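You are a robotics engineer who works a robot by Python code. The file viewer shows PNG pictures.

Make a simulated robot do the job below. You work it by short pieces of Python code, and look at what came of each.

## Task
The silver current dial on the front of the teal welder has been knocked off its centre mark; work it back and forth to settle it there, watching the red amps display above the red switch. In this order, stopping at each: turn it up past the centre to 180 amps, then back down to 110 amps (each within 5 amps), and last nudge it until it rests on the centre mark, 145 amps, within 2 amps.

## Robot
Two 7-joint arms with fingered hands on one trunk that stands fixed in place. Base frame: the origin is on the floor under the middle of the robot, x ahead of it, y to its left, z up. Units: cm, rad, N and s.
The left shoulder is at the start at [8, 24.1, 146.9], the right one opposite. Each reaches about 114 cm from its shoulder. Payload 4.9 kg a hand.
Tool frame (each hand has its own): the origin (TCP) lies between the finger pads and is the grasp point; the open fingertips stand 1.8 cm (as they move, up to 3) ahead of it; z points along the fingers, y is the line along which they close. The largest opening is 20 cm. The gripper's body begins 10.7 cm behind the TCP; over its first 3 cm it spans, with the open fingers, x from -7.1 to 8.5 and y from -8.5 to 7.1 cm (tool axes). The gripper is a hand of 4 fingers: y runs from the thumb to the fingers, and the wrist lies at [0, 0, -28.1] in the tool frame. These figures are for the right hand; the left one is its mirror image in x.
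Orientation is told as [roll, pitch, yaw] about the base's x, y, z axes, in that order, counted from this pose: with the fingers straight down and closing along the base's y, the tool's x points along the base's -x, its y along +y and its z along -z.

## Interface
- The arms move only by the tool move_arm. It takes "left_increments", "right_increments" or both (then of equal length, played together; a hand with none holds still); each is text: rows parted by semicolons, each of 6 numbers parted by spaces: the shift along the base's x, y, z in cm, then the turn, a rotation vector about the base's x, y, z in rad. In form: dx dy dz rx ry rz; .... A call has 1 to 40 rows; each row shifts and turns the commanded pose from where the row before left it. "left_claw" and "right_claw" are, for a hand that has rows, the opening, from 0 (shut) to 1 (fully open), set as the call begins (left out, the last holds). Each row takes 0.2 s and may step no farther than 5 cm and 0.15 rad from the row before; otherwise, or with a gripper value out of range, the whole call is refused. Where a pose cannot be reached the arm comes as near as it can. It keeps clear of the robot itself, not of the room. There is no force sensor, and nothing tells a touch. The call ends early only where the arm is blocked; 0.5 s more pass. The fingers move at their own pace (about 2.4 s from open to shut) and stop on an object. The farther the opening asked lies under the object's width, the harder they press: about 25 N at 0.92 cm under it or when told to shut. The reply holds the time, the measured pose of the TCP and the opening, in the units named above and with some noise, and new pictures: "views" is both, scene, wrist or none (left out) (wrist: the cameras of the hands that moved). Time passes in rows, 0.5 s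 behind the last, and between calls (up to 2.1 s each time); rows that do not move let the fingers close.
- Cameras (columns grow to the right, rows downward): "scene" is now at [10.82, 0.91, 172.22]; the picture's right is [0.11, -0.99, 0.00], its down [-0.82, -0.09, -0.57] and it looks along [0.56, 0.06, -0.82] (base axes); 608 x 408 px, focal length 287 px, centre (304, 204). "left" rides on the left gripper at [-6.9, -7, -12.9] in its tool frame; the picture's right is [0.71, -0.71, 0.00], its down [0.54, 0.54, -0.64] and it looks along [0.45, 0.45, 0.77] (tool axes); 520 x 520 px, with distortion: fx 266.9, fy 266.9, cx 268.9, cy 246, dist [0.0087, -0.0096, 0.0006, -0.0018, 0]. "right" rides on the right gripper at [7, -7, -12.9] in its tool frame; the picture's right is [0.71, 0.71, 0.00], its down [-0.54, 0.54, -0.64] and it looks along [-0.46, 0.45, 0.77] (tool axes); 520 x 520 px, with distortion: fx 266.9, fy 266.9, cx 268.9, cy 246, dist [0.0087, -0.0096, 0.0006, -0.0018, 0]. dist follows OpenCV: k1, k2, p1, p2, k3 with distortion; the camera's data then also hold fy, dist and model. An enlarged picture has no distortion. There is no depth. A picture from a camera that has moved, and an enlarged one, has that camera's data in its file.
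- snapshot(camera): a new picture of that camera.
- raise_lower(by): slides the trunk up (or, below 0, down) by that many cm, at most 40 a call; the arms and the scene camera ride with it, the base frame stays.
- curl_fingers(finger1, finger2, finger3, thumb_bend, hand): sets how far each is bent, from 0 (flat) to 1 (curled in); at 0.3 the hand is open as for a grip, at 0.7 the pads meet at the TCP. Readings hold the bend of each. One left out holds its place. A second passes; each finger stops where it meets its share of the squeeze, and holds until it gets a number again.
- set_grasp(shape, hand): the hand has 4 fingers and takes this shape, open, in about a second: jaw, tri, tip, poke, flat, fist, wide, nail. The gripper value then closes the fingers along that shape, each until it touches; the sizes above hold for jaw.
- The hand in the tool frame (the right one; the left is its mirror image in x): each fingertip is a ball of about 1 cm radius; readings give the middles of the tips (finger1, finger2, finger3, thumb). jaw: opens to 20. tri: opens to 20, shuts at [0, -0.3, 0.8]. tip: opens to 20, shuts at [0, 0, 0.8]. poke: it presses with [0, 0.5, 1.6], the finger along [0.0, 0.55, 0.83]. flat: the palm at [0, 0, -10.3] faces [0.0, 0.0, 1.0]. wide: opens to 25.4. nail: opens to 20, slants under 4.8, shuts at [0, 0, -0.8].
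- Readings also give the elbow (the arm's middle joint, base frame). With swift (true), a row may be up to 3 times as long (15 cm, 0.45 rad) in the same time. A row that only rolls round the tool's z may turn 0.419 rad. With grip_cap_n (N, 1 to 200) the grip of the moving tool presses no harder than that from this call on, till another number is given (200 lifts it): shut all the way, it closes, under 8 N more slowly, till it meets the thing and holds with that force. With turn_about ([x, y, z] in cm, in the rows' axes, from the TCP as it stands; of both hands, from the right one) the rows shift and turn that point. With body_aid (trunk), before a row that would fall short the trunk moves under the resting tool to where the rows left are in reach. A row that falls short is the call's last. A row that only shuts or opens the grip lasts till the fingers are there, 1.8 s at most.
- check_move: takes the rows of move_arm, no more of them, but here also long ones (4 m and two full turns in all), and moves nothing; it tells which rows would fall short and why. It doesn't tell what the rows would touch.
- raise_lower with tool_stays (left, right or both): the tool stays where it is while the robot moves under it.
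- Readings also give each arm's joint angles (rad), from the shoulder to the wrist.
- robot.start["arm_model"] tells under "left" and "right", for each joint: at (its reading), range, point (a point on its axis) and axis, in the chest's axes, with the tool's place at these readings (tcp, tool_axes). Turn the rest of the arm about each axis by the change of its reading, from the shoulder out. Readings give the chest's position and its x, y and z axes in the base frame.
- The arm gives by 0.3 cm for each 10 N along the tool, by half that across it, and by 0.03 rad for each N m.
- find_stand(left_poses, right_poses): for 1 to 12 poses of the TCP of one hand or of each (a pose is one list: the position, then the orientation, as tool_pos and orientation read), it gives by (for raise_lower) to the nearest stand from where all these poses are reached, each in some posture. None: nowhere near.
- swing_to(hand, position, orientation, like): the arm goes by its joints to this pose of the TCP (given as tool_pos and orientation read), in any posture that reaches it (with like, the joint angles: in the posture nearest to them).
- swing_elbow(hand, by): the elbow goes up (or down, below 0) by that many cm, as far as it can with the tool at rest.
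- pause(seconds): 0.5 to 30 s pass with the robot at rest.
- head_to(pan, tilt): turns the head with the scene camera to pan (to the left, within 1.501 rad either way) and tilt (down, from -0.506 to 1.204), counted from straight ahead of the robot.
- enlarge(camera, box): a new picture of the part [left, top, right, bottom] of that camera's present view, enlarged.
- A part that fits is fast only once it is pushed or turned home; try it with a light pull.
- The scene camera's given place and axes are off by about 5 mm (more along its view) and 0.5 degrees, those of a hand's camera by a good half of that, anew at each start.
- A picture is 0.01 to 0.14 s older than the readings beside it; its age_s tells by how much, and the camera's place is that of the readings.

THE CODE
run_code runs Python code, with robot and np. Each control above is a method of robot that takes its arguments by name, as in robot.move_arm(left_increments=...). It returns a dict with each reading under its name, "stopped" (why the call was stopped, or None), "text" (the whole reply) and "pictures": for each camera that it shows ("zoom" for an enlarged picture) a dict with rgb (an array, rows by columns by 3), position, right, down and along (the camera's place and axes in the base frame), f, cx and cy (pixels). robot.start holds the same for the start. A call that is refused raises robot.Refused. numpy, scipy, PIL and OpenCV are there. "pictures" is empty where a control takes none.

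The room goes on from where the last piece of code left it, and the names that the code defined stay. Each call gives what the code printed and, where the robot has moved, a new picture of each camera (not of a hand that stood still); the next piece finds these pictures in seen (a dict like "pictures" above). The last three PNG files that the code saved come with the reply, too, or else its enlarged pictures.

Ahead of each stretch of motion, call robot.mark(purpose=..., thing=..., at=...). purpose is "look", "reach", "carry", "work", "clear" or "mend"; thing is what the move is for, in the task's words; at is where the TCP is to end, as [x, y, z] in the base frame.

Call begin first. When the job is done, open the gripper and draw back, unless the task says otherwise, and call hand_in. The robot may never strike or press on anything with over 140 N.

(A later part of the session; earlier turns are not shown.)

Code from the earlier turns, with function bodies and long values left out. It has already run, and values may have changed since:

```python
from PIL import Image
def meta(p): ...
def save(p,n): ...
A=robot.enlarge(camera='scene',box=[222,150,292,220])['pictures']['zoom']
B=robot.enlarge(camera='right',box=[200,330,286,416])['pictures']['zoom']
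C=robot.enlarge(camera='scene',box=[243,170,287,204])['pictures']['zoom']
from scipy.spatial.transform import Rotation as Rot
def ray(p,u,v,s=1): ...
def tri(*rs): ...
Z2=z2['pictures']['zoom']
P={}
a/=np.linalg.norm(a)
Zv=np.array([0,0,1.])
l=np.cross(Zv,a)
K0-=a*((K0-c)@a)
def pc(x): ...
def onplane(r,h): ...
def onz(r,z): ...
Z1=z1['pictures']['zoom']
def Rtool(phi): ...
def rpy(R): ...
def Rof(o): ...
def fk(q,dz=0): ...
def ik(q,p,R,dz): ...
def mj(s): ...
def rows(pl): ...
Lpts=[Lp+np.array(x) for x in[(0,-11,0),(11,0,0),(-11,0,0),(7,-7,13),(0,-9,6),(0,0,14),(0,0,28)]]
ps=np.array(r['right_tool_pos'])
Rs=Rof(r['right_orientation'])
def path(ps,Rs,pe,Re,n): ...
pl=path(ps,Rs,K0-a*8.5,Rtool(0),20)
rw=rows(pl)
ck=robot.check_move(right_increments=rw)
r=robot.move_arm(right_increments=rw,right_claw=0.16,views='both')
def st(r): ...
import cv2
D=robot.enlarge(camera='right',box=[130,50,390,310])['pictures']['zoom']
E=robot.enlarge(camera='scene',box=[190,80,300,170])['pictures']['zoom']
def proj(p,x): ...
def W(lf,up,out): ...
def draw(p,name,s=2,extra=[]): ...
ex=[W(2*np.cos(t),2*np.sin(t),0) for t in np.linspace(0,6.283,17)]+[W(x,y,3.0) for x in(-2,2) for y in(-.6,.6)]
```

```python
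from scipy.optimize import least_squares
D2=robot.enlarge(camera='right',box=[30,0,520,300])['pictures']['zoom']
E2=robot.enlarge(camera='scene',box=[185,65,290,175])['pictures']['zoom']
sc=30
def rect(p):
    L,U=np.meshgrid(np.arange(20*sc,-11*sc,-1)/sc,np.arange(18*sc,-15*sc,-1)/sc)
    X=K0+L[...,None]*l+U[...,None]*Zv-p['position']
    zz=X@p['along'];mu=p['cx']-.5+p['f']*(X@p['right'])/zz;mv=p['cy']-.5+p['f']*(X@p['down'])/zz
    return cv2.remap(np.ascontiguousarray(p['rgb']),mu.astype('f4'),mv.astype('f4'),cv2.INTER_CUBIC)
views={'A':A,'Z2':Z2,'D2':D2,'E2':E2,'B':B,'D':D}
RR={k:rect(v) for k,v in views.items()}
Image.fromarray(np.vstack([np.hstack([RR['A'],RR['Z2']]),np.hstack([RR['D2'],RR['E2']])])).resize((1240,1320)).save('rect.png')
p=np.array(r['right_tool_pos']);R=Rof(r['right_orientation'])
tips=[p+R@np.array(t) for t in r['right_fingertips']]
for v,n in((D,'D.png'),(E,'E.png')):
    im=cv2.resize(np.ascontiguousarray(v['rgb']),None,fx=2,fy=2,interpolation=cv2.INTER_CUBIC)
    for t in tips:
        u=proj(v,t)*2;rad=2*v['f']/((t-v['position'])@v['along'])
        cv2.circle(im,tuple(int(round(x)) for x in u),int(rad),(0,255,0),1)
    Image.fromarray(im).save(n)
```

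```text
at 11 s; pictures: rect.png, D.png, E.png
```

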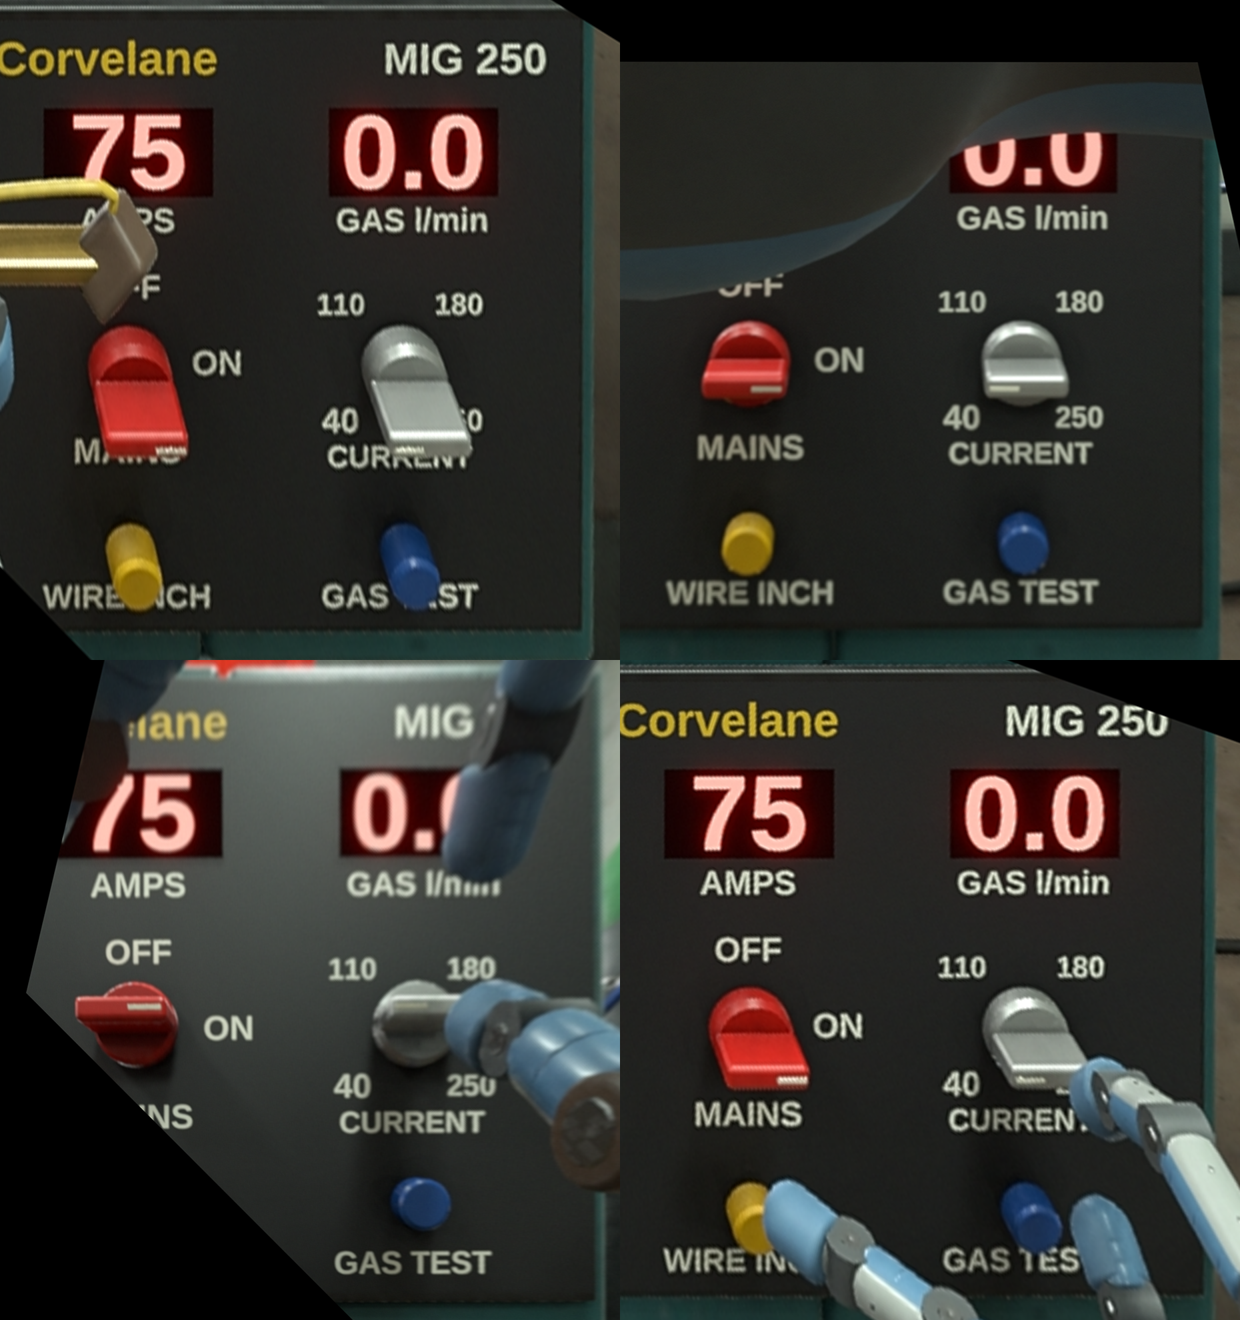

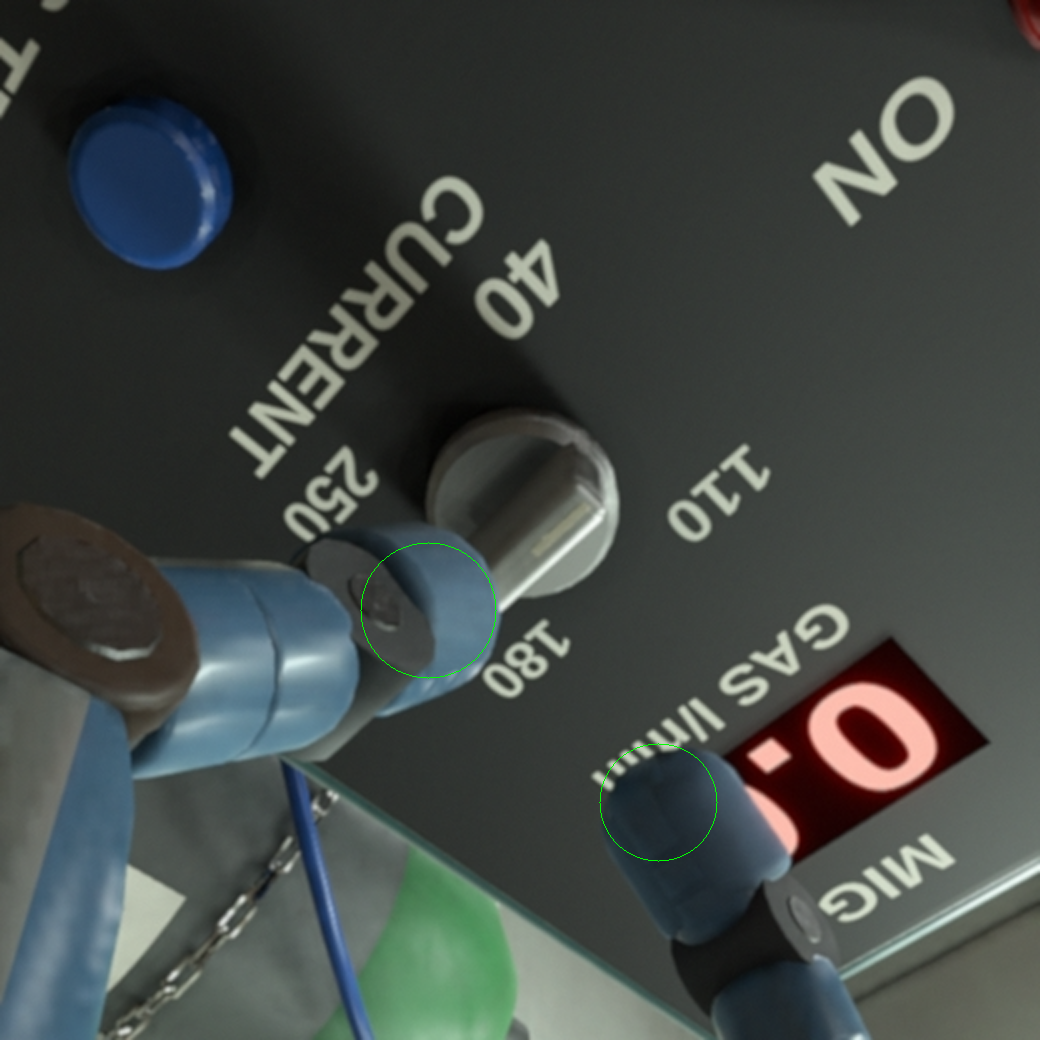

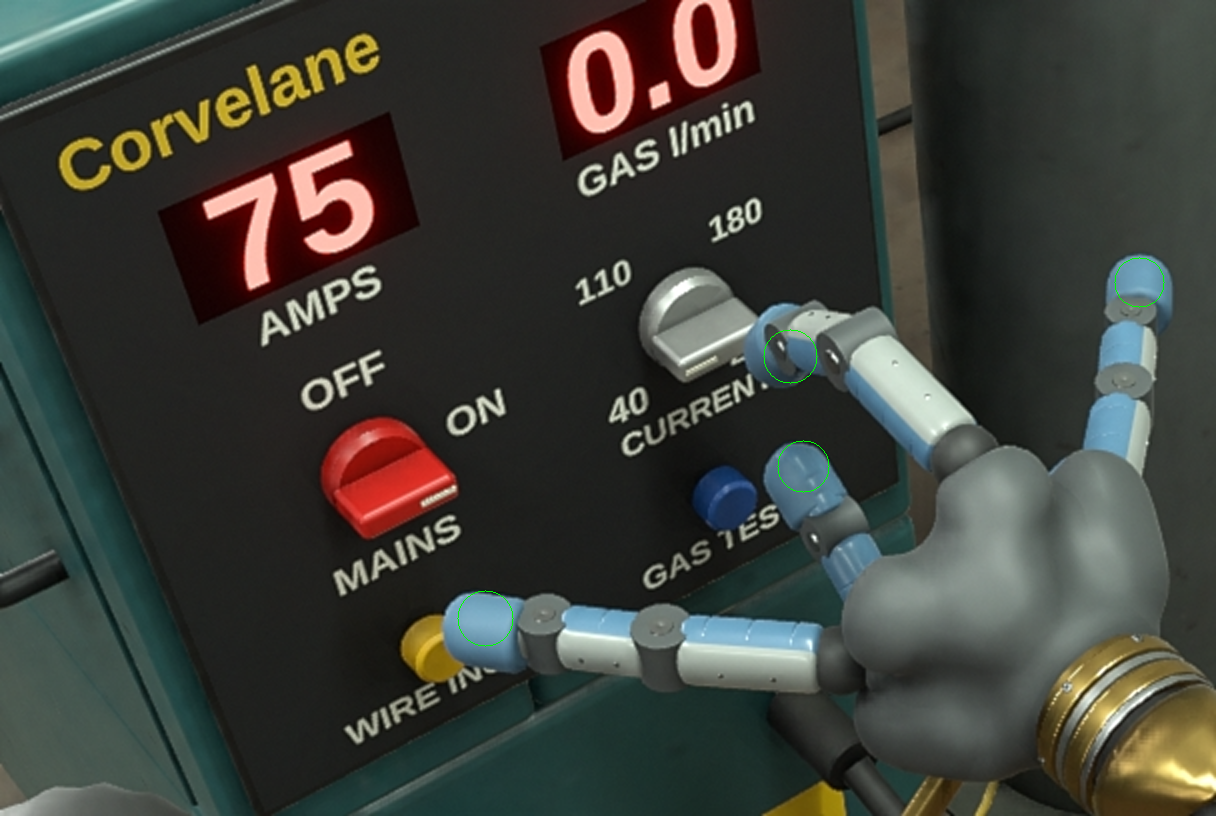

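```python
def r2p(x,y): return 20-x/sc,18-y/sc
# patches (centre in E2's rectified picture at the 2/3 display scale)
pat={'110':(342,307,30,16),'180':(461,307,30,16),'40':(341,424,24,16),'ON':(218,366,30,18),'GAS':(360,222,30,16),'CUR':(352,462,28,15),'AMPS':(128,223,52,16),'OFF':(128,289,38,16),'MIG':(412,60,32,18),'GAS2':(348,600,30,16),'g0':(365,153,40,48),'5':(165,153,52,48),'lane':(185,62,36,18)}
vis={'A':['110','180','40','ON','GAS','CUR','MIG','GAS2','g0','lane'],'Z2':['110','180','40','ON','GAS','CUR','GAS2'],'B':['110','180','40','GAS','CUR'],'D2':['110','40','ON','GAS','CUR','AMPS','OFF','MIG','GAS2','g0','5'],'E2':list(pat)}
gray={k:cv2.GaussianBlur(cv2.cvtColor(v,cv2.COLOR_RGB2GRAY),(0,0),1.5) for k,v in RR.items()}
obs=[]
for vn,ks in vis.items():
    for k in ks:
        x,y,w,h=[int(t*1.5) for t in pat[k]];T=gray['E2'][y-h:y+h+1,x-w:x+w+1];m=28
        I=gray[vn][y-h-m:y+h+m+1,x-w-m:x+w+m+1];M=cv2.matchTemplate(I,T,cv2.TM_CCOEFF_NORMED)
        j,i=np.unravel_index(M.argmax(),M.shape)
        if not(0<i<2*m and 0<j<2*m) or M.max()<0.8: print('skip',vn,k,M.max());continue
        dx=i-m+0.5*(M[j,i-1]-M[j,i+1])/(M[j,i-1]-2*M[j,i]+M[j,i+1]);dy=j-m+0.5*(M[j-1,i]-M[j+1,i])/(M[j-1,i]-2*M[j,i]+M[j+1,i])
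        obs.append((vn,k,proj(views[vn],W(*r2p(x+dx,y+dy),0))))
keys=list(pat);grp={'A':0,'E2':0,'Z2':1,'B':1,'D2':1};pose={'A':0,'E2':1,'Z2':2,'B':2,'D2':3}
def cam(v,e):
    Rm=np.column_stack([v['right'],v['down'],v['along']]);R2=Rm@Rot.from_rotvec(e[3:]).as_matrix()
    return dict(v,position=v['position']+Rm@e[:3],right=R2[:,0],down=R2[:,1],along=R2[:,2])
def unpack(x): return x[:12].reshape(2,6),x[12:36].reshape(4,6),x[36:39],x[39:].reshape(-1,2)
def Wp(pl_,lu): return W(lu[0],lu[1],pl_[0]+pl_[1]*lu[0]+pl_[2]*lu[1])
def res(x,usetips=True):
    ce,pe_,pl_,lu=unpack(x);o=[]
    for vn,k,uv in obs:
        v=cam(views[vn],ce[grp[vn]]+pe_[pose[vn]]);X=Wp(pl_,lu[keys.index(k)])
        o+=list((proj(v,X)-uv)/v['f']*((X-v['position'])@v['along'])/0.025)
    o+=list(ce[0]/[.35,.35,.6,.006,.006,.006])+list(ce[1]/[.2,.2,.35,.0035,.0035,.0035])+list((pe_/[.04,.04,.04,.001,.001,.001]).ravel())+[pl_[2]/0.003]
    return np.array(o)
x0=np.r_[np.zeros(39),np.array([r2p(pat[k][0]*1.5,pat[k][1]*1.5) for k in keys]).ravel()]
so=least_squares(res,x0);ce,pe_,pl_,lu=unpack(so.x);cov=np.linalg.inv(so.jac.T@so.jac)
print('cost',so.cost,len(obs));print(ce,pl_,np.sqrt(np.diag(cov))[36:43])
vD=cam(D,ce[1]+pe_[3]);vB=cam(B,ce[1]+pe_[2]);vE=cam(E,ce[0]+pe_[1]);vC=cam(C,ce[0]+pe_[0])
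for k,q_ in zip(keys,lu):print(k,pc(Wp(pl_,q_)))
for n,rs in dict(mark=[ray(vD,561,528,2),ray(vB,553,437,2),ray(vE,701,366,2),ray(vC,662,497,2)],blue=[ray(vD,140,190,2),ray(vB,533,68,2),ray(vE,729,502,2)]).items():
    x,e=tri(*rs);print(n,pc(x),e)
print('skirt D',pc(onplane(ray(vD,523,502,2),pl_[0]+0.5)))
print('bar ends B',pc(onplane(ray(vB,392,445,2),pl_[0]+2.9)),pc(onplane(ray(vB,606,445,2),pl_[0]+2.9)))
for t in tips: print(proj(E,t)*2,proj(vE,t)*2,proj(D,t)*2,proj(vD,t)*2)
```

```text
cost 9.74569766408979 46
[[-0.021 -0.224  0.332 -0.002  0.002 -0.001]
 [ 0.035 -0.302 -0.101  0.004 -0.003  0.002]] [-0.171  0.002  0.002] [0.145 0.003 0.002 0.186 0.118 0.186 0.116]
110 [ 2.649  2.321 -0.161]
180 [-3.286  2.316 -0.173]
40 [ 2.701 -3.569 -0.172]
ON [ 8.846 -0.65  -0.154]
GAS [ 1.761  6.564 -0.154]
CUR [ 2.129 -5.479 -0.177]
AMPS [13.355  6.529 -0.13 ]
OFF [13.351  3.225 -0.137]
MIG [-0.819 14.68  -0.144]
GAS2 [  2.309 -12.42   -0.19 ]
g0 [ 1.553 10.069 -0.148]
5 [11.556 10.083 -0.127]
lane [10.551 14.604 -0.12 ]
mark [ 0.779 -0.63   2.823] [0.03, 0.04, 0.01, 0.0]
blue [-0.415 -9.457  1.022] [0.07, 0.12, 0.1]
skirt D [-0.216 -0.725  0.329]
bar ends B [-2.313 -0.552  2.729] [ 1.756 -0.545  2.729]
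[484.916 617.605] [478.915 616.415] [1837.11  -170.058] [1816.824 -119.034]
[789.996 355.806] [785.792 353.772] [657.913 801.948] [657.363 823.774]
[1138.715  281.816] [1136.082  279.935] [  48.871 1181.33 ] [  52.279 1199.421]
[803.292 465.848] [799.036 464.191] [428.486 610.46 ] [428.654 636.762]
at 11 s; pictures: none, as the robot has not moved
```

```python
K=W(-0.3,-0.6,-0.17)
vS=cam(seen['scene'],ce[0]+pe_[1])
Z1c=cam(Z1,ce[0]+pe_[0]);Z2c=cam(Z2,ce[1]+pe_[2])
def kc(x): d=x-K; return np.array([d@l,d[2],-d@a])
print('connector top at root (Z2)',kc(onplane(ray(Z2c,161,29),-0.4)))
print('connector top at root (Z1)',kc(onplane(ray(Z1c,401,258),-0.4)))
print('connector top at root (E)',kc(onplane(ray(vE,790,688,2),-0.4)))
print('connector top at root (A)',kc(onplane(ray(cam(A,ce[0]+pe_[0]),798,676,2),-0.4)))
x,e=tri(ray(vE,455-14,497,2),ray(Z2c,343,246));print('red mark',kc(x),e)
```

```text
connector top at root (Z2) [ -2.451 -22.17   -0.23 ]
connector top at root (Z1) [ -2.657 -21.887  -0.23 ]
connector top at root (E) [ -2.291 -22.223  -0.23 ]
connector top at root (A) [ -2.377 -21.349  -0.23 ]
red mark [12.508 -0.006  3.172] [0.01, 0.01]
at 11 s; pictures: none, as the robot has not moved
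```

```python
Rg=Rot.from_rotvec(Zv*np.radians(2)).as_matrix()@Rtool(0)
Gp=K-a*2.28-Rg[:,2]*0.8
def line(ps,Rs,pe,Re,n):
    rv=Rot.from_matrix(Re@Rs.T).as_rotvec()
    return [(ps+(pe-ps)*mj(s),Rot.from_rotvec(rv*mj(s)).as_matrix()@Rs) for s in np.linspace(0,1,n+1)]
def st(r):
    p=np.array(r['right_tool_pos']);R=Rof(r['right_orientation'])
    ro=np.degrees(np.arctan2(-R[:,1]@l,R[2,1]))
    print('t',r['time_s'],'stopped',r['stopped'],'tcp',kc(p),'roll',round(ro,2),'w',r['right_gripper_width'],'q',r['right_joint angles'])
    print('tips',np.array([kc(p+R@np.array(t)) for t in r['right_fingertips']]).round(2).tolist(),'local',r['right_fingertips'])
robot.mark(purpose='reach',thing='silver current dial',at=[float(x) for x in Gp])
ps=np.array(r['right_tool_pos']);Rs=Rof(r['right_orientation'])
r=robot.move_arm(right_increments=rows(line(ps,Rs,Gp,Rg,7)));st(r)
def look():
    d=robot.enlarge(camera='right',box=[150,130,390,370])['pictures']['zoom']
    e=robot.enlarge(camera='scene',box=[190,85,292,153])['pictures']['zoom']
    return d,e
d,e=look()
```

```text
t 13.2 stopped None tcp [-0.033  0.07   2.947] roll -0.22 w 3.31 q [-0.478, 0.562, 0.086, 1.005, 1.562, -0.421, -1.613]
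tips [[14.51, -0.03, 4.86], [-0.0, 2.62, 2.19], [-14.7, 0.15, 3.64], [0.04, -2.53, 2.13]] local [[14.61, -0.03, -1.33], [-0.01, 2.55, 0.77], [-14.63, 0.03, -1.28], [0.05, -2.6, 0.81]]
at 13 s; pictures: scene, right, 022_zoom.png, 023_zoom.png
```

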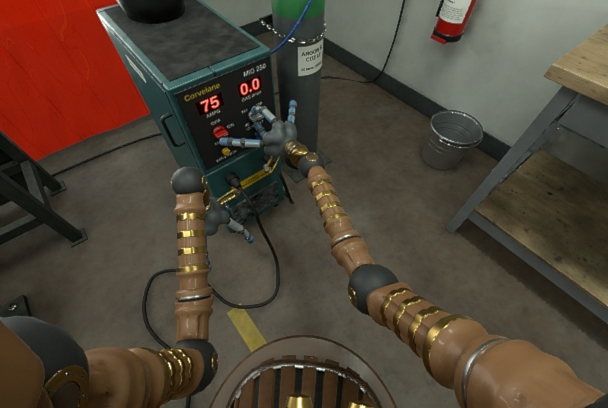

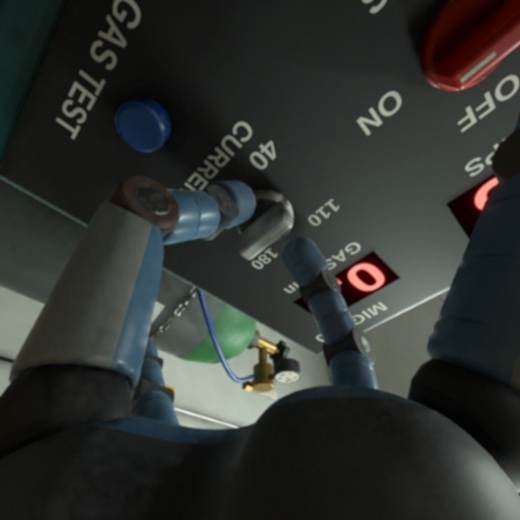

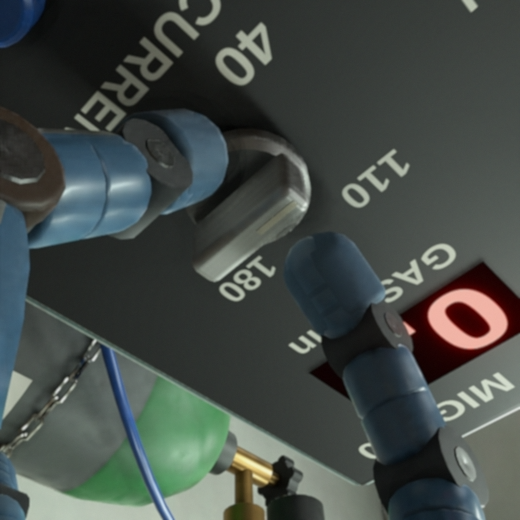

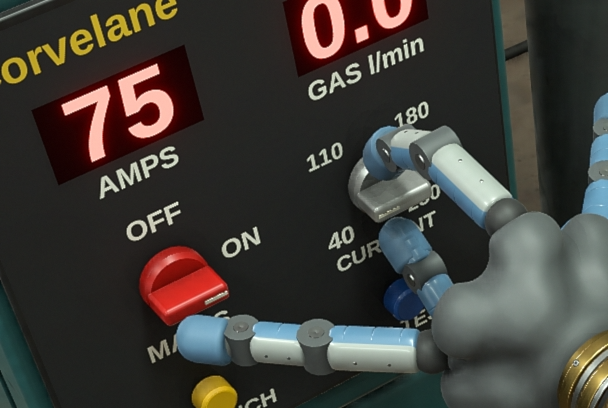

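```python
def Kp(lf,up,out): return K+l*lf+Zv*up-a*out
def overlay(v,name,ang=0,s=2):
    im=cv2.resize(np.ascontiguousarray(v['rgb']),None,fx=s,fy=s,interpolation=cv2.INTER_CUBIC)
    Rr=Rot.from_rotvec(a*ang).as_matrix()
    def pl2(xs,col): cv2.polylines(im,[np.array([proj(v,x)*s for x in xs]).round().astype(np.int32)],True,col,1)
    pl2([Kp(2*np.cos(t),2*np.sin(t),0) for t in np.linspace(0,6.283,40)],(0,255,0))
    for h in(1.07,3.0): pl2([K+Rr@(Kp(x,y,h)-K) for x,y in((-2,-.6),(2,-.6),(2,.6),(-2,.6))],(255,255,0))
    p=np.array(r['right_tool_pos']);R=Rof(r['right_orientation'])
    for t in r['right_fingertips']:
        t=p+R@np.array(t);u=proj(v,t)*s;cv2.circle(im,tuple(int(round(x)) for x in u),int(s*v['f']/((t-v['position'])@v['along'])),(0,255,255),1)
    Image.fromarray(im).save(name)
overlay(cam(d,ce[1]),'o1.png');overlay(cam(e,ce[0]+pe_[1]),'o2.png')
```

```text
at 13 s; pictures: o1.png, o2.png
```

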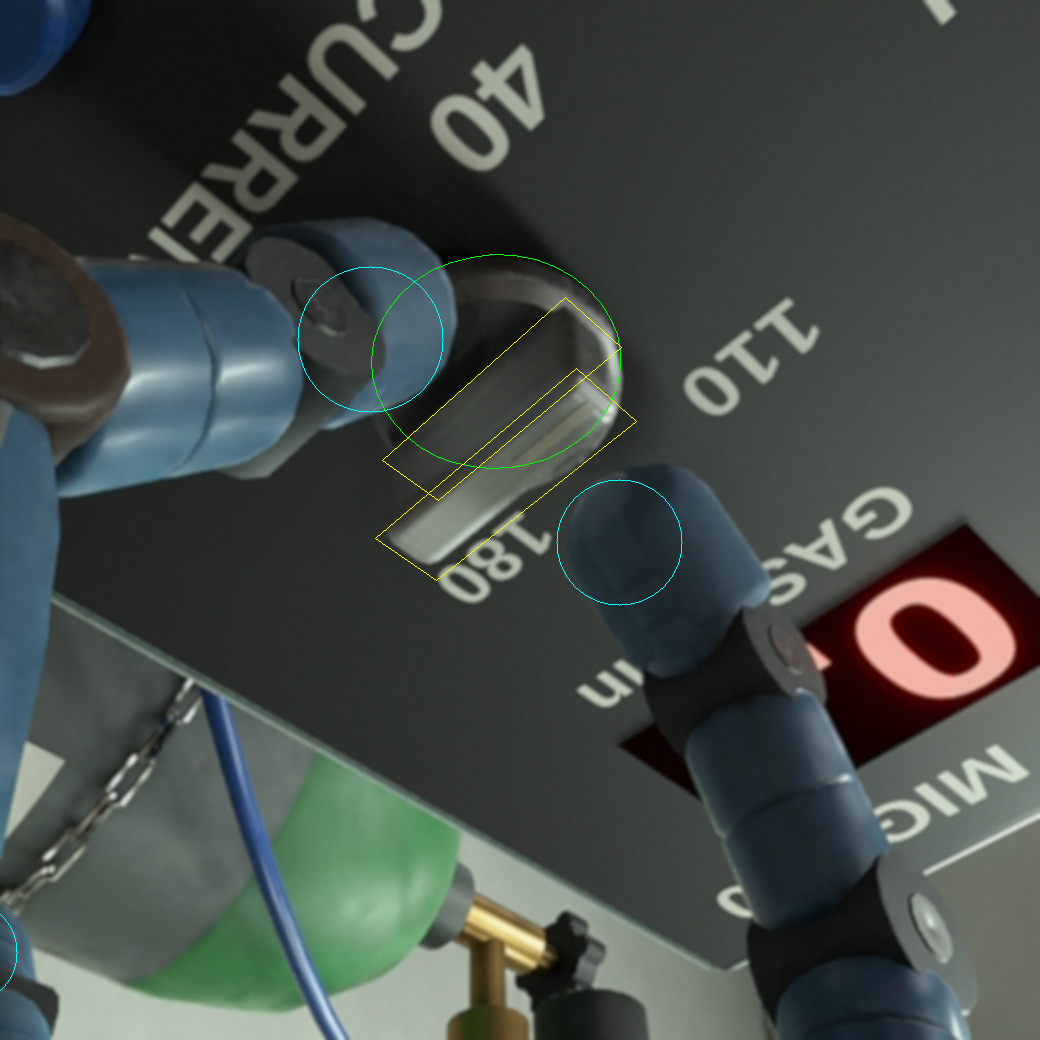

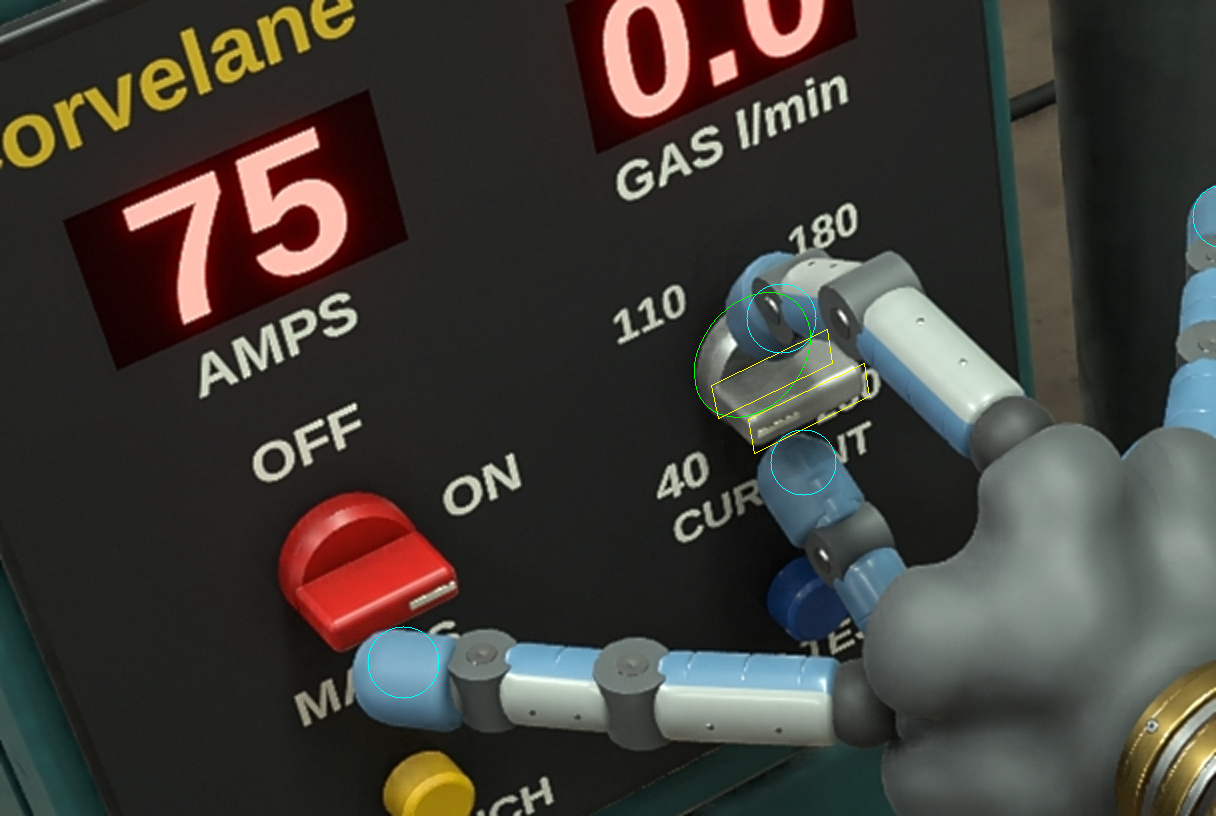

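```python
dp=-a*0.12-Zv*0.04
r=robot.move_arm(right_increments='%.3f %.3f %.3f 0 0 0; 0 0 0 0 0 0; 0 0 0 0 0 0'%tuple(dp),right_claw=0.0);st(r)
d,e=look()
```

```text
t 14.3 stopped None tcp [0.095 0.    3.117] roll -0.21 w 0.56 q [-0.476, 0.557, 0.082, 1.012, 1.555, -0.422, -1.604]
tips [[14.64, -0.1, 5.06], [0.12, 1.53, 2.22], [-14.58, 0.08, 3.78], [0.14, -1.29, 2.18]] local [[14.61, -0.03, -1.33], [-0.02, 1.52, 0.91], [-14.63, 0.03, -1.28], [0.01, -1.3, 0.93]]
at 14 s; pictures: scene, right, 026_zoom.png, 027_zoom.png
```

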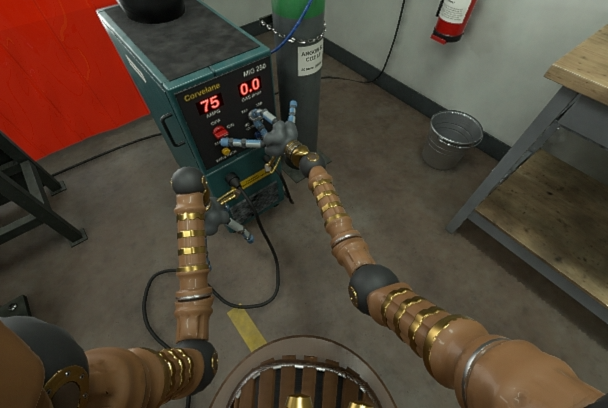

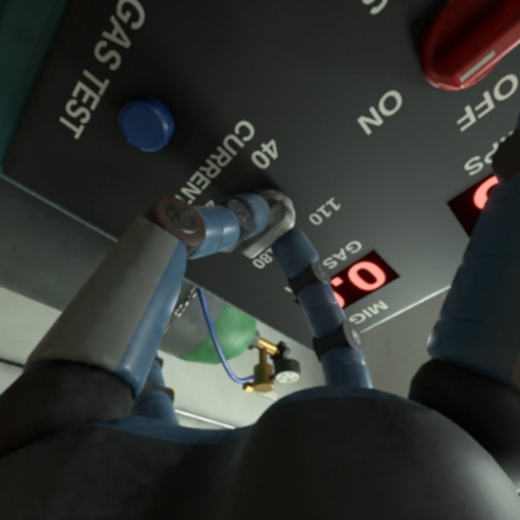

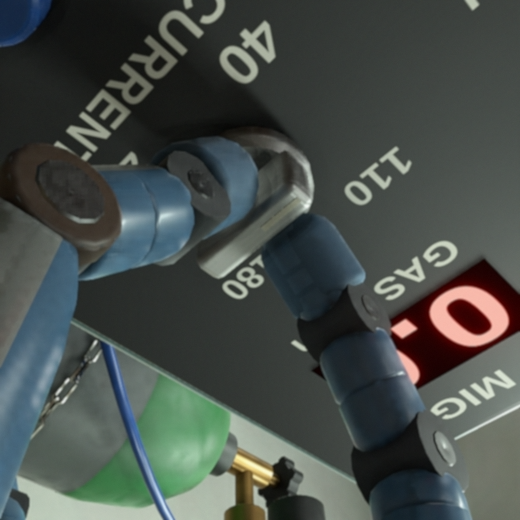

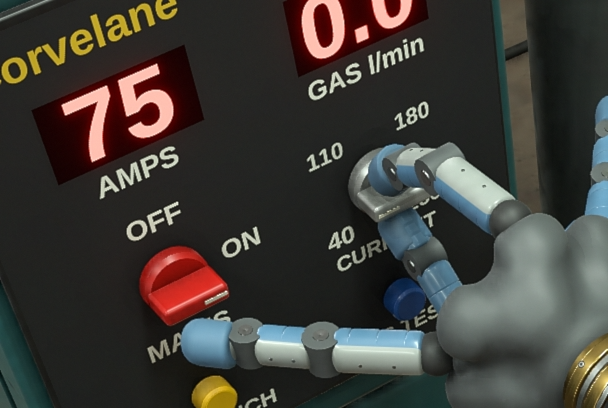

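```python
AX=Kp(0.04,0.1,0)
cur=[np.array(r['right_tool_pos']),Rof(r['right_orientation'])]
def turn(deg,n,hold=0):
    global cur
    t=(np.arange(n)+.5)/n;w=np.minimum(1,np.minimum(t,1-t)/0.22);s=np.r_[0,np.cumsum(w)/w.sum()]
    pl=[]
    for x in s:
        Q=Rot.from_rotvec(a*np.radians(deg)*x).as_matrix();pl.append((AX+Q@(cur[0]-AX),Q@cur[1]))
    pl+=[pl[-1]]*hold
    rw=rows(pl);ck=robot.check_move(right_increments=rw)
    assert 'every row is in reach' in ck['text'],ck['text']
    rr=robot.move_arm(right_increments=rw);cur=list(pl[-1]);return rr
robot.mark(purpose='work',thing='silver current dial, up to 180 amps',at=[float(x) for x in cur[0]])
r=turn(135,23,hold=2);st(r);d,e=look()
```

```text
t 19.8 stopped None tcp [-0.181  0.16   3.039] roll 134.82 w 0.72 q [-0.452, 0.541, -0.012, 1.03, 1.681, -0.291, 0.682]
tips [[-8.38, 8.38, 2.92], [-1.25, -0.65, 2.18], [7.96, -8.03, 1.98], [0.66, 0.97, 2.32]] local [[11.6, 0.02, 0.61], [0.14, 1.32, 0.88], [-11.58, -0.01, 0.57], [-0.05, -1.17, 0.71]]
at 20 s; pictures: scene, right, 031_zoom.png, 032_zoom.png
```

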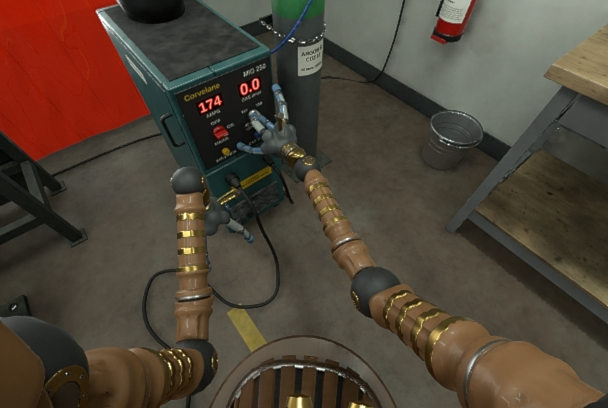

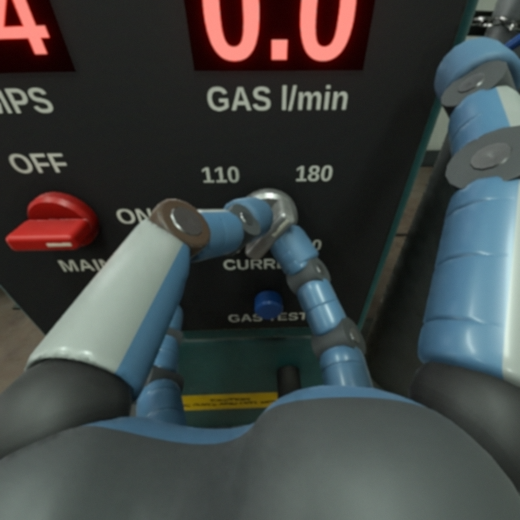

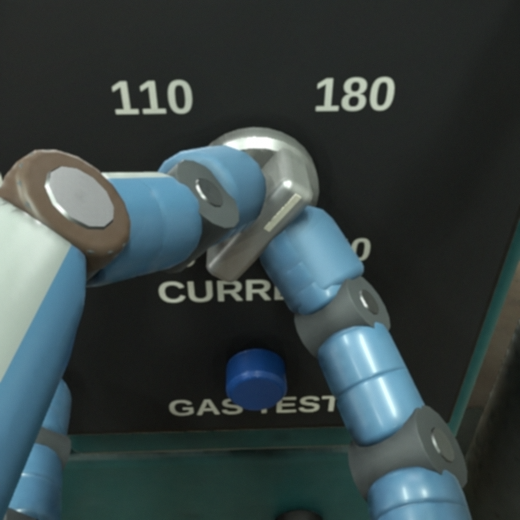

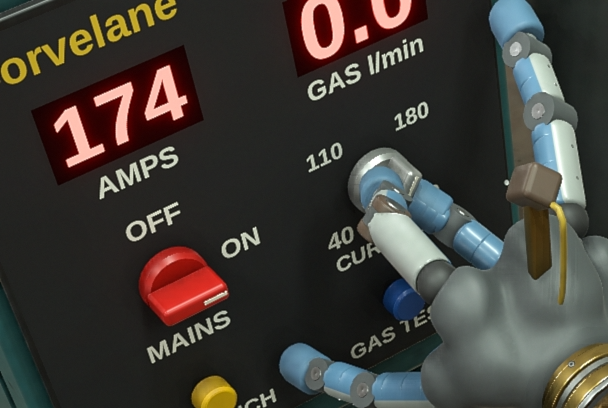

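```python
print(r['text'])
s_=robot.snapshot(camera='right');print(s_['text']);print([k for k in s_])
```

```text
time_s: 19.8
left_tool_pos: [53.37, 34.52, 47.42]
left_orientation: [-0.001, 0.002, 0.0]
left_gripper_width: 19.97
left_shape: jaw
left_bend: [0.3, 0.3, 0.3, 0.3]
left_fingertips: [[-11.03, -0.08, 0.82], [-0.03, 10.96, 0.8], [10.94, -0.06, 0.78], [-0.06, -11.01, 0.86]]
left_joint angles: [0.141, 0.063, 0.089, 1.932, -0.005, -1.993, 1.339]
left_elbow: [14.84, 25.59, 62.7]
right_tool_pos: [89.58, 25.18, 66.94]
right_orientation: [-1.606, 0.788, 2.298]
right_gripper_width: 0.72
right_shape: tip
right_bend: [0.26, 0.69, 0.26, 0.69]
right_fingertips: [[11.6, 0.02, 0.61], [0.14, 1.32, 0.88], [-11.58, -0.01, 0.57], [-0.05, -1.17, 0.71]]
right_joint angles: [-0.452, 0.541, -0.012, 1.03, 1.681, -0.291, 0.682]
right_elbow: [31.89, -12.2, 70.71]
right joints allow a turn about the tool's z of: [3.142, -3.665]
trunk travel left (down, up): [-8.7, 75.3]
chest position: [0.42, 0.12, 106.93]
chest axes: [[1.0, -0.0001, -0.0039], [0.0001, 1.0, -0.001], [0.0039, 0.001, 1.0]]
head pan, tilt: [0.106, 0.963]
taken
['stopped', 'text', 'taken', 'pictures']
at 20 s; pictures: none, as the robot has not moved
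```

```python
s2=robot.snapshot(camera='right')['pictures']['right']
Image.fromarray(np.hstack([seen['right']['rgb'],s2['rgb'],np.clip(np.abs(seen['right']['rgb'].astype(int)-s2['rgb'])*4,0,255).astype(np.uint8)])).save('cmp.png')
bl=robot.enlarge(camera='right',box=[120,260,320,420])['pictures']['zoom']
Image.fromarray(bl['rgb']).resize((1040,1040),Image.LANCZOS).save('bl.png')
e2=robot.enlarge(camera='scene',box=[205,110,295,170])['pictures']['zoom']
overlay(cam(e2,ce[0]+pe_[1]),'o2.png',ang=np.radians(127))
print('blue radius',np.linalg.norm(onplane(ray(vB,477,72,2),1.0)-onplane(ray(vB,591,72,2),1.0))/2)
```

```text
blue radius 1.2247968620701337
at 20 s; pictures: cmp.png, bl.png, o2.png
```

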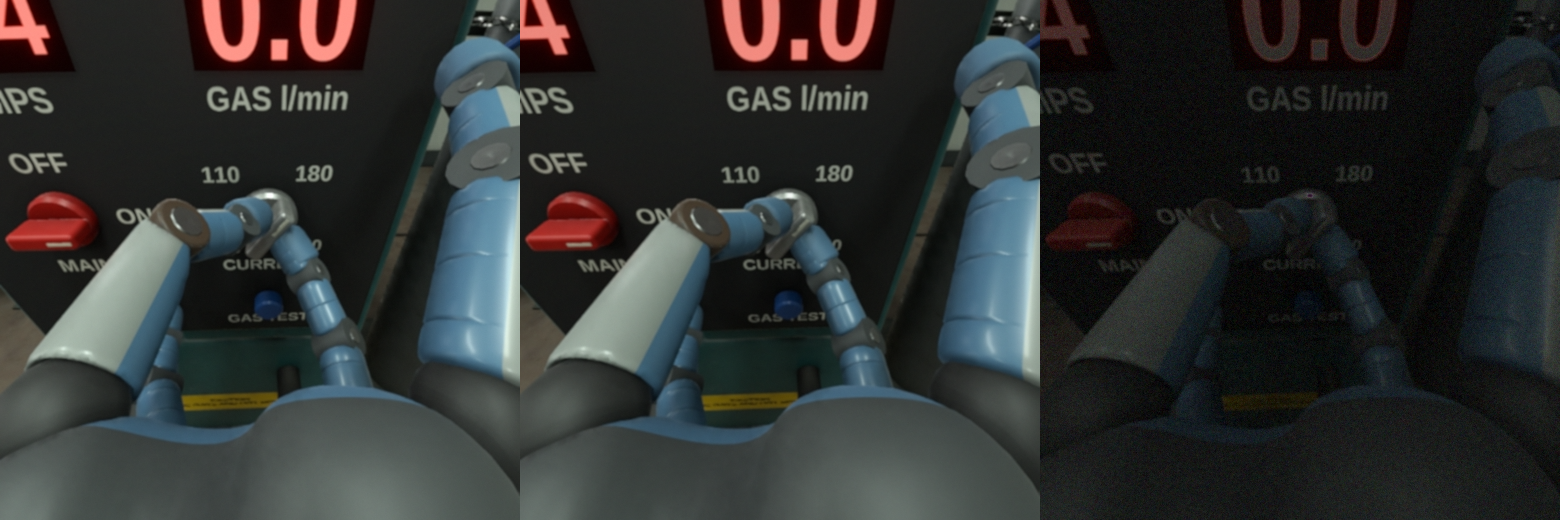

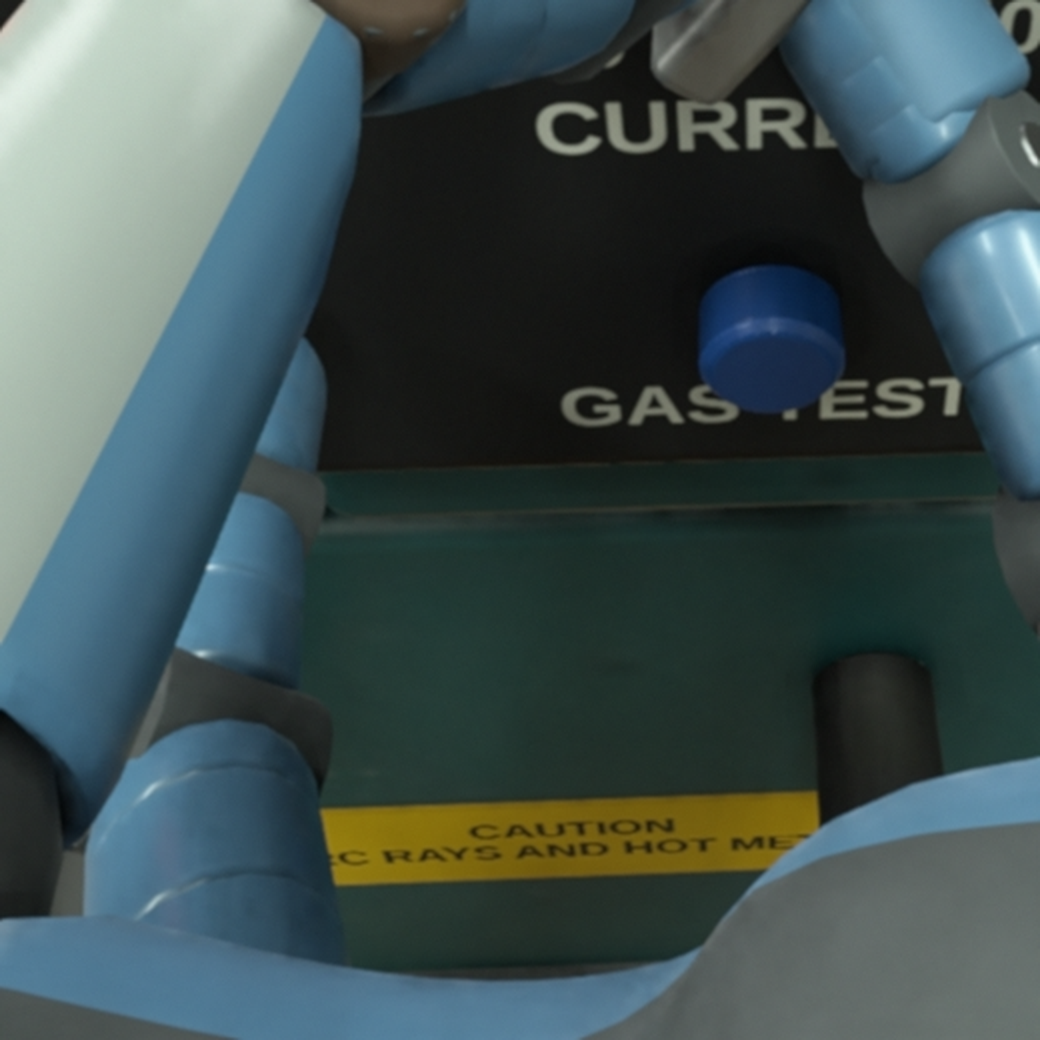

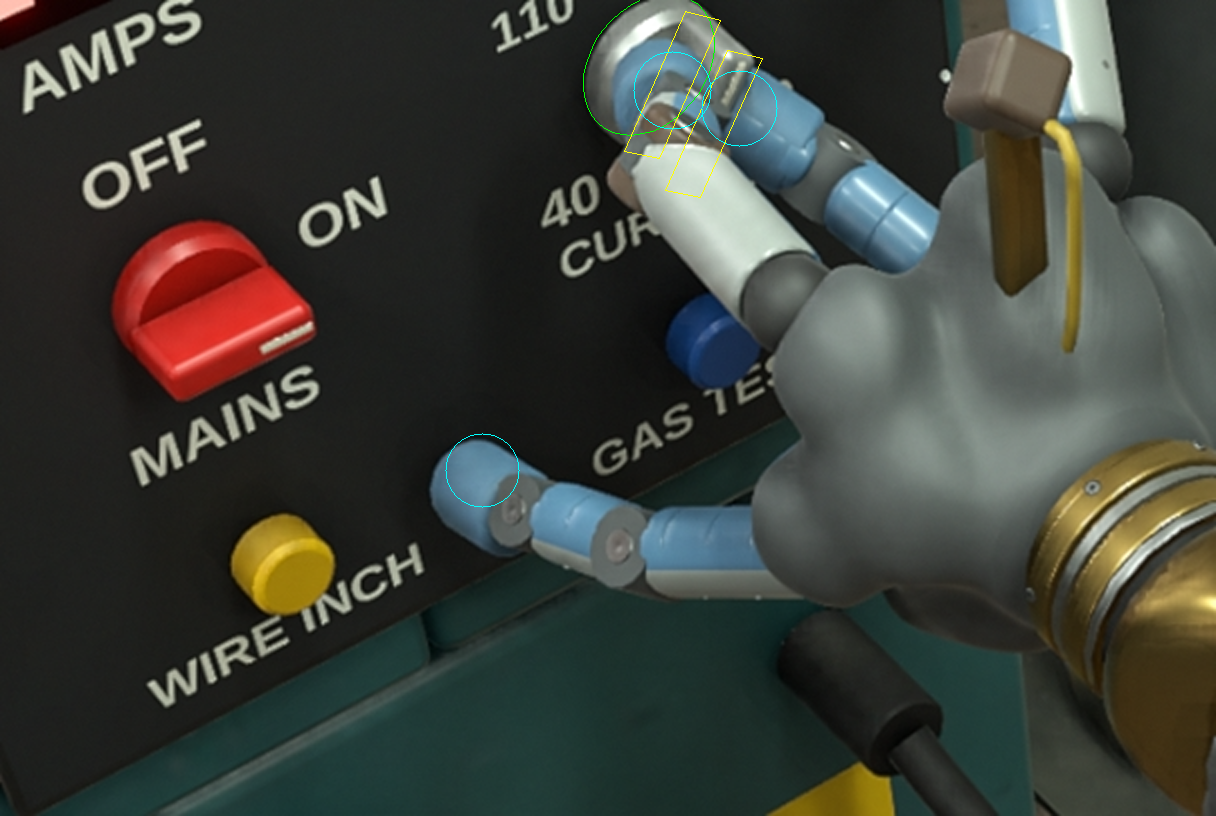

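```python
r=turn(8,4,hold=5);st(r);d,e=look()
```

```text
t 22.1 stopped None tcp [-0.202  0.21   3.131] roll 142.86 w 0.68 q [-0.44, 0.539, -0.035, 1.037, 1.655, -0.281, 0.86]
tips [[-9.47, 7.21, 2.98], [-0.95, -0.77, 2.36], [9.0, -6.76, 2.1], [0.52, 1.12, 2.41]] local [[11.6, 0.02, 0.61], [-0.03, 1.23, 0.78], [-11.58, -0.01, 0.57], [-0.05, -1.17, 0.71]]
at 22 s; pictures: scene, right, 040_zoom.png, 041_zoom.png
```

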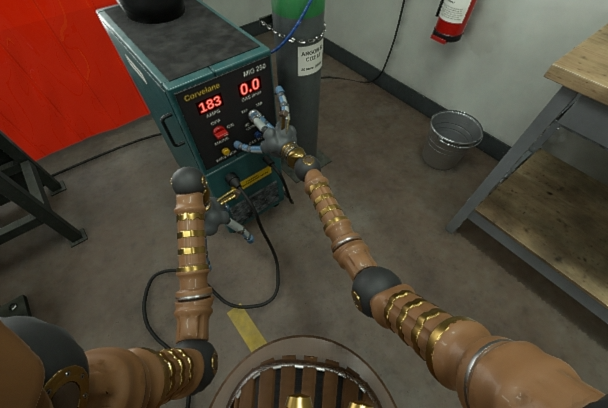

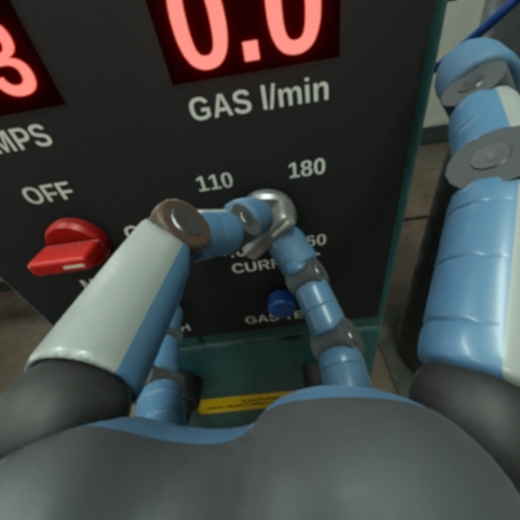

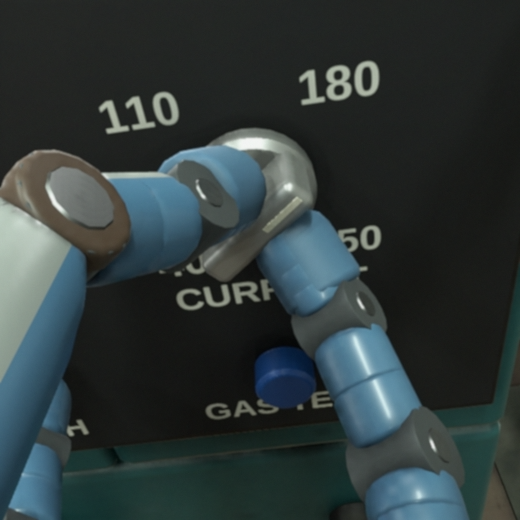

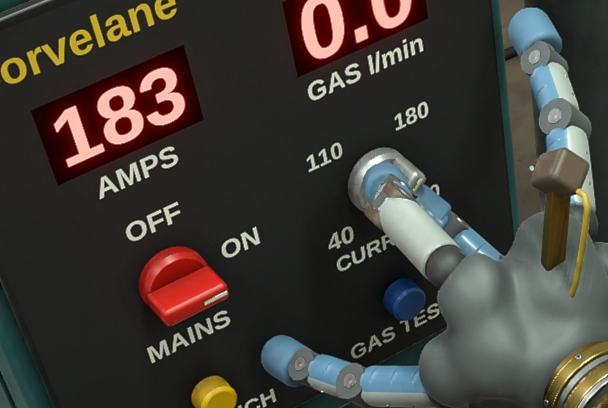

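```python
def turn2(deg,n,pre=0,hold=0,tilt=0,shift=np.zeros(3)):
    global cur
    t=(np.arange(n)+.5)/n;w=np.minimum(1,np.minimum(t,1-t)/0.22);s=np.r_[0,np.cumsum(w)/w.sum()]
    tip0=cur[0]+cur[1][:,2]*0.8;pl=[tuple(cur)]*pre
    for x in s:
        b=mj(min(1,x/0.4))
        R=Rot.from_rotvec(a*np.radians(deg)*x).as_matrix()@cur[1]@Rot.from_rotvec([0,np.radians(tilt)*b,0]).as_matrix()
        pl.append((tip0+shift*b-R[:,2]*0.8,R))
    pl+=[pl[-1]]*hold
    rw=rows(pl);ck=robot.check_move(right_increments=rw)
    assert 'every row is in reach' in ck['text'],ck['text']
    assert min(kc(p+R@np.array([-11.58,0,0.57]))[2] for p,R in pl)>1.9
    rr=robot.move_arm(right_increments=rw);cur=list(pl[-1]);return rr
robot.mark(purpose='work',thing='silver current dial, back down to 110 amps',at=[float(x) for x in cur[0]])
r=turn2(-102,19,pre=2,hold=6,tilt=-2.7,shift=-l*0.15-Zv*0.06);st(r);d,e=look()
```

```text
t 27.8 stopped None tcp [0.045 0.08  2.94 ] roll 41.02 w 0.69 q [-0.424, 0.543, -0.051, 1.042, 1.559, -0.309, -0.815]
tips [[8.78, 7.71, 2.22], [-0.75, 1.05, 2.25], [-8.69, -7.53, 2.48], [0.77, -0.84, 2.22]] local [[11.6, 0.02, 0.61], [0.04, 1.25, 0.7], [-11.58, -0.01, 0.57], [-0.05, -1.17, 0.71]]
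at 28 s; pictures: scene, right, 045_zoom.png, 046_zoom.png
```

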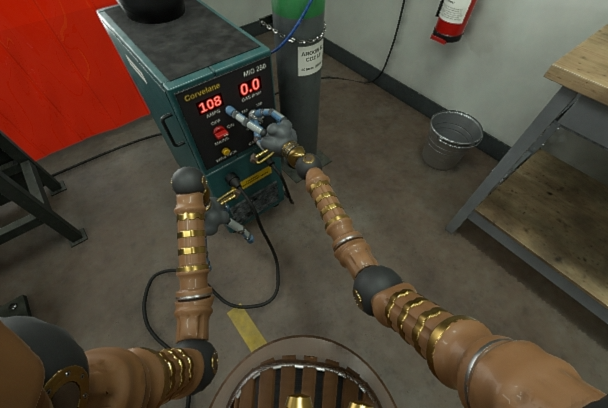

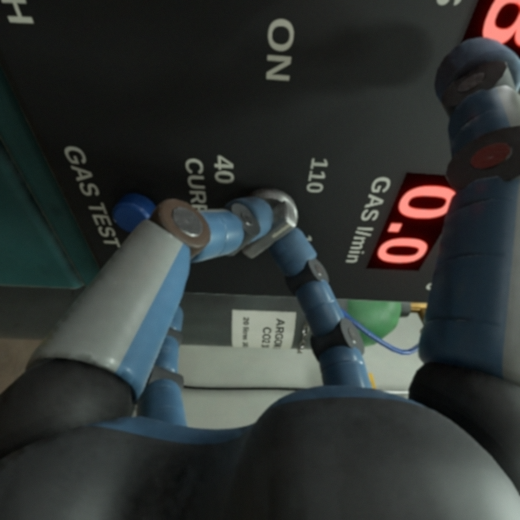

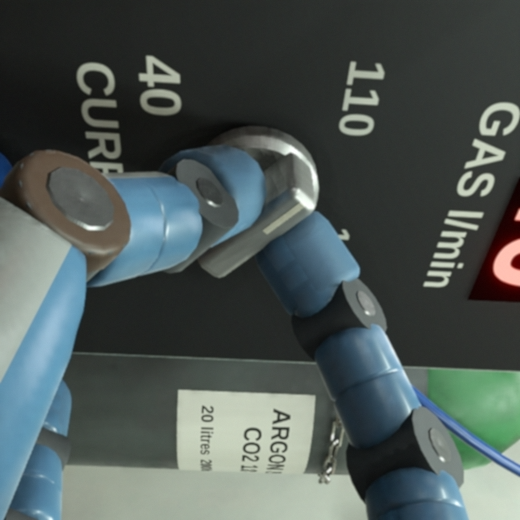

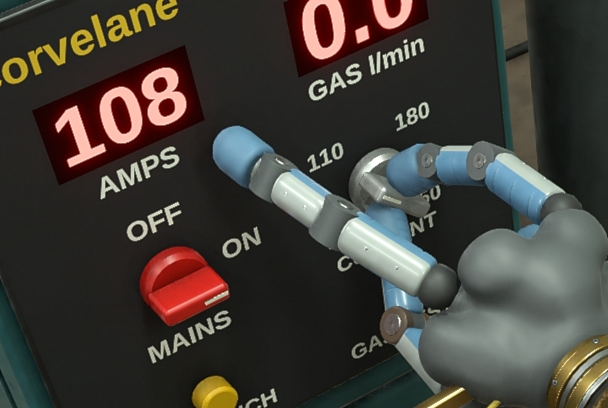

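```python
robot.mark(purpose='work',thing='silver current dial, onto the centre mark, 145 amps',at=[float(x) for x in cur[0]])
r=turn2(51,12,pre=2,hold=2);st(r);d,e=look()
```

```text
t 31.7 stopped None tcp [-0.089  0.15   3.06 ] roll 91.82 w 0.7 q [-0.408, 0.546, -0.07, 1.045, 1.522, -0.318, 0.117]
tips [[-0.48, 11.74, 2.32], [-1.28, 0.34, 2.37], [0.29, -11.43, 2.62], [1.1, 0.16, 2.24]] local [[11.6, 0.02, 0.61], [0.24, 1.18, 0.69], [-11.58, -0.01, 0.57], [-0.02, -1.19, 0.82]]
at 32 s; pictures: scene, right, 050_zoom.png, 051_zoom.png
```

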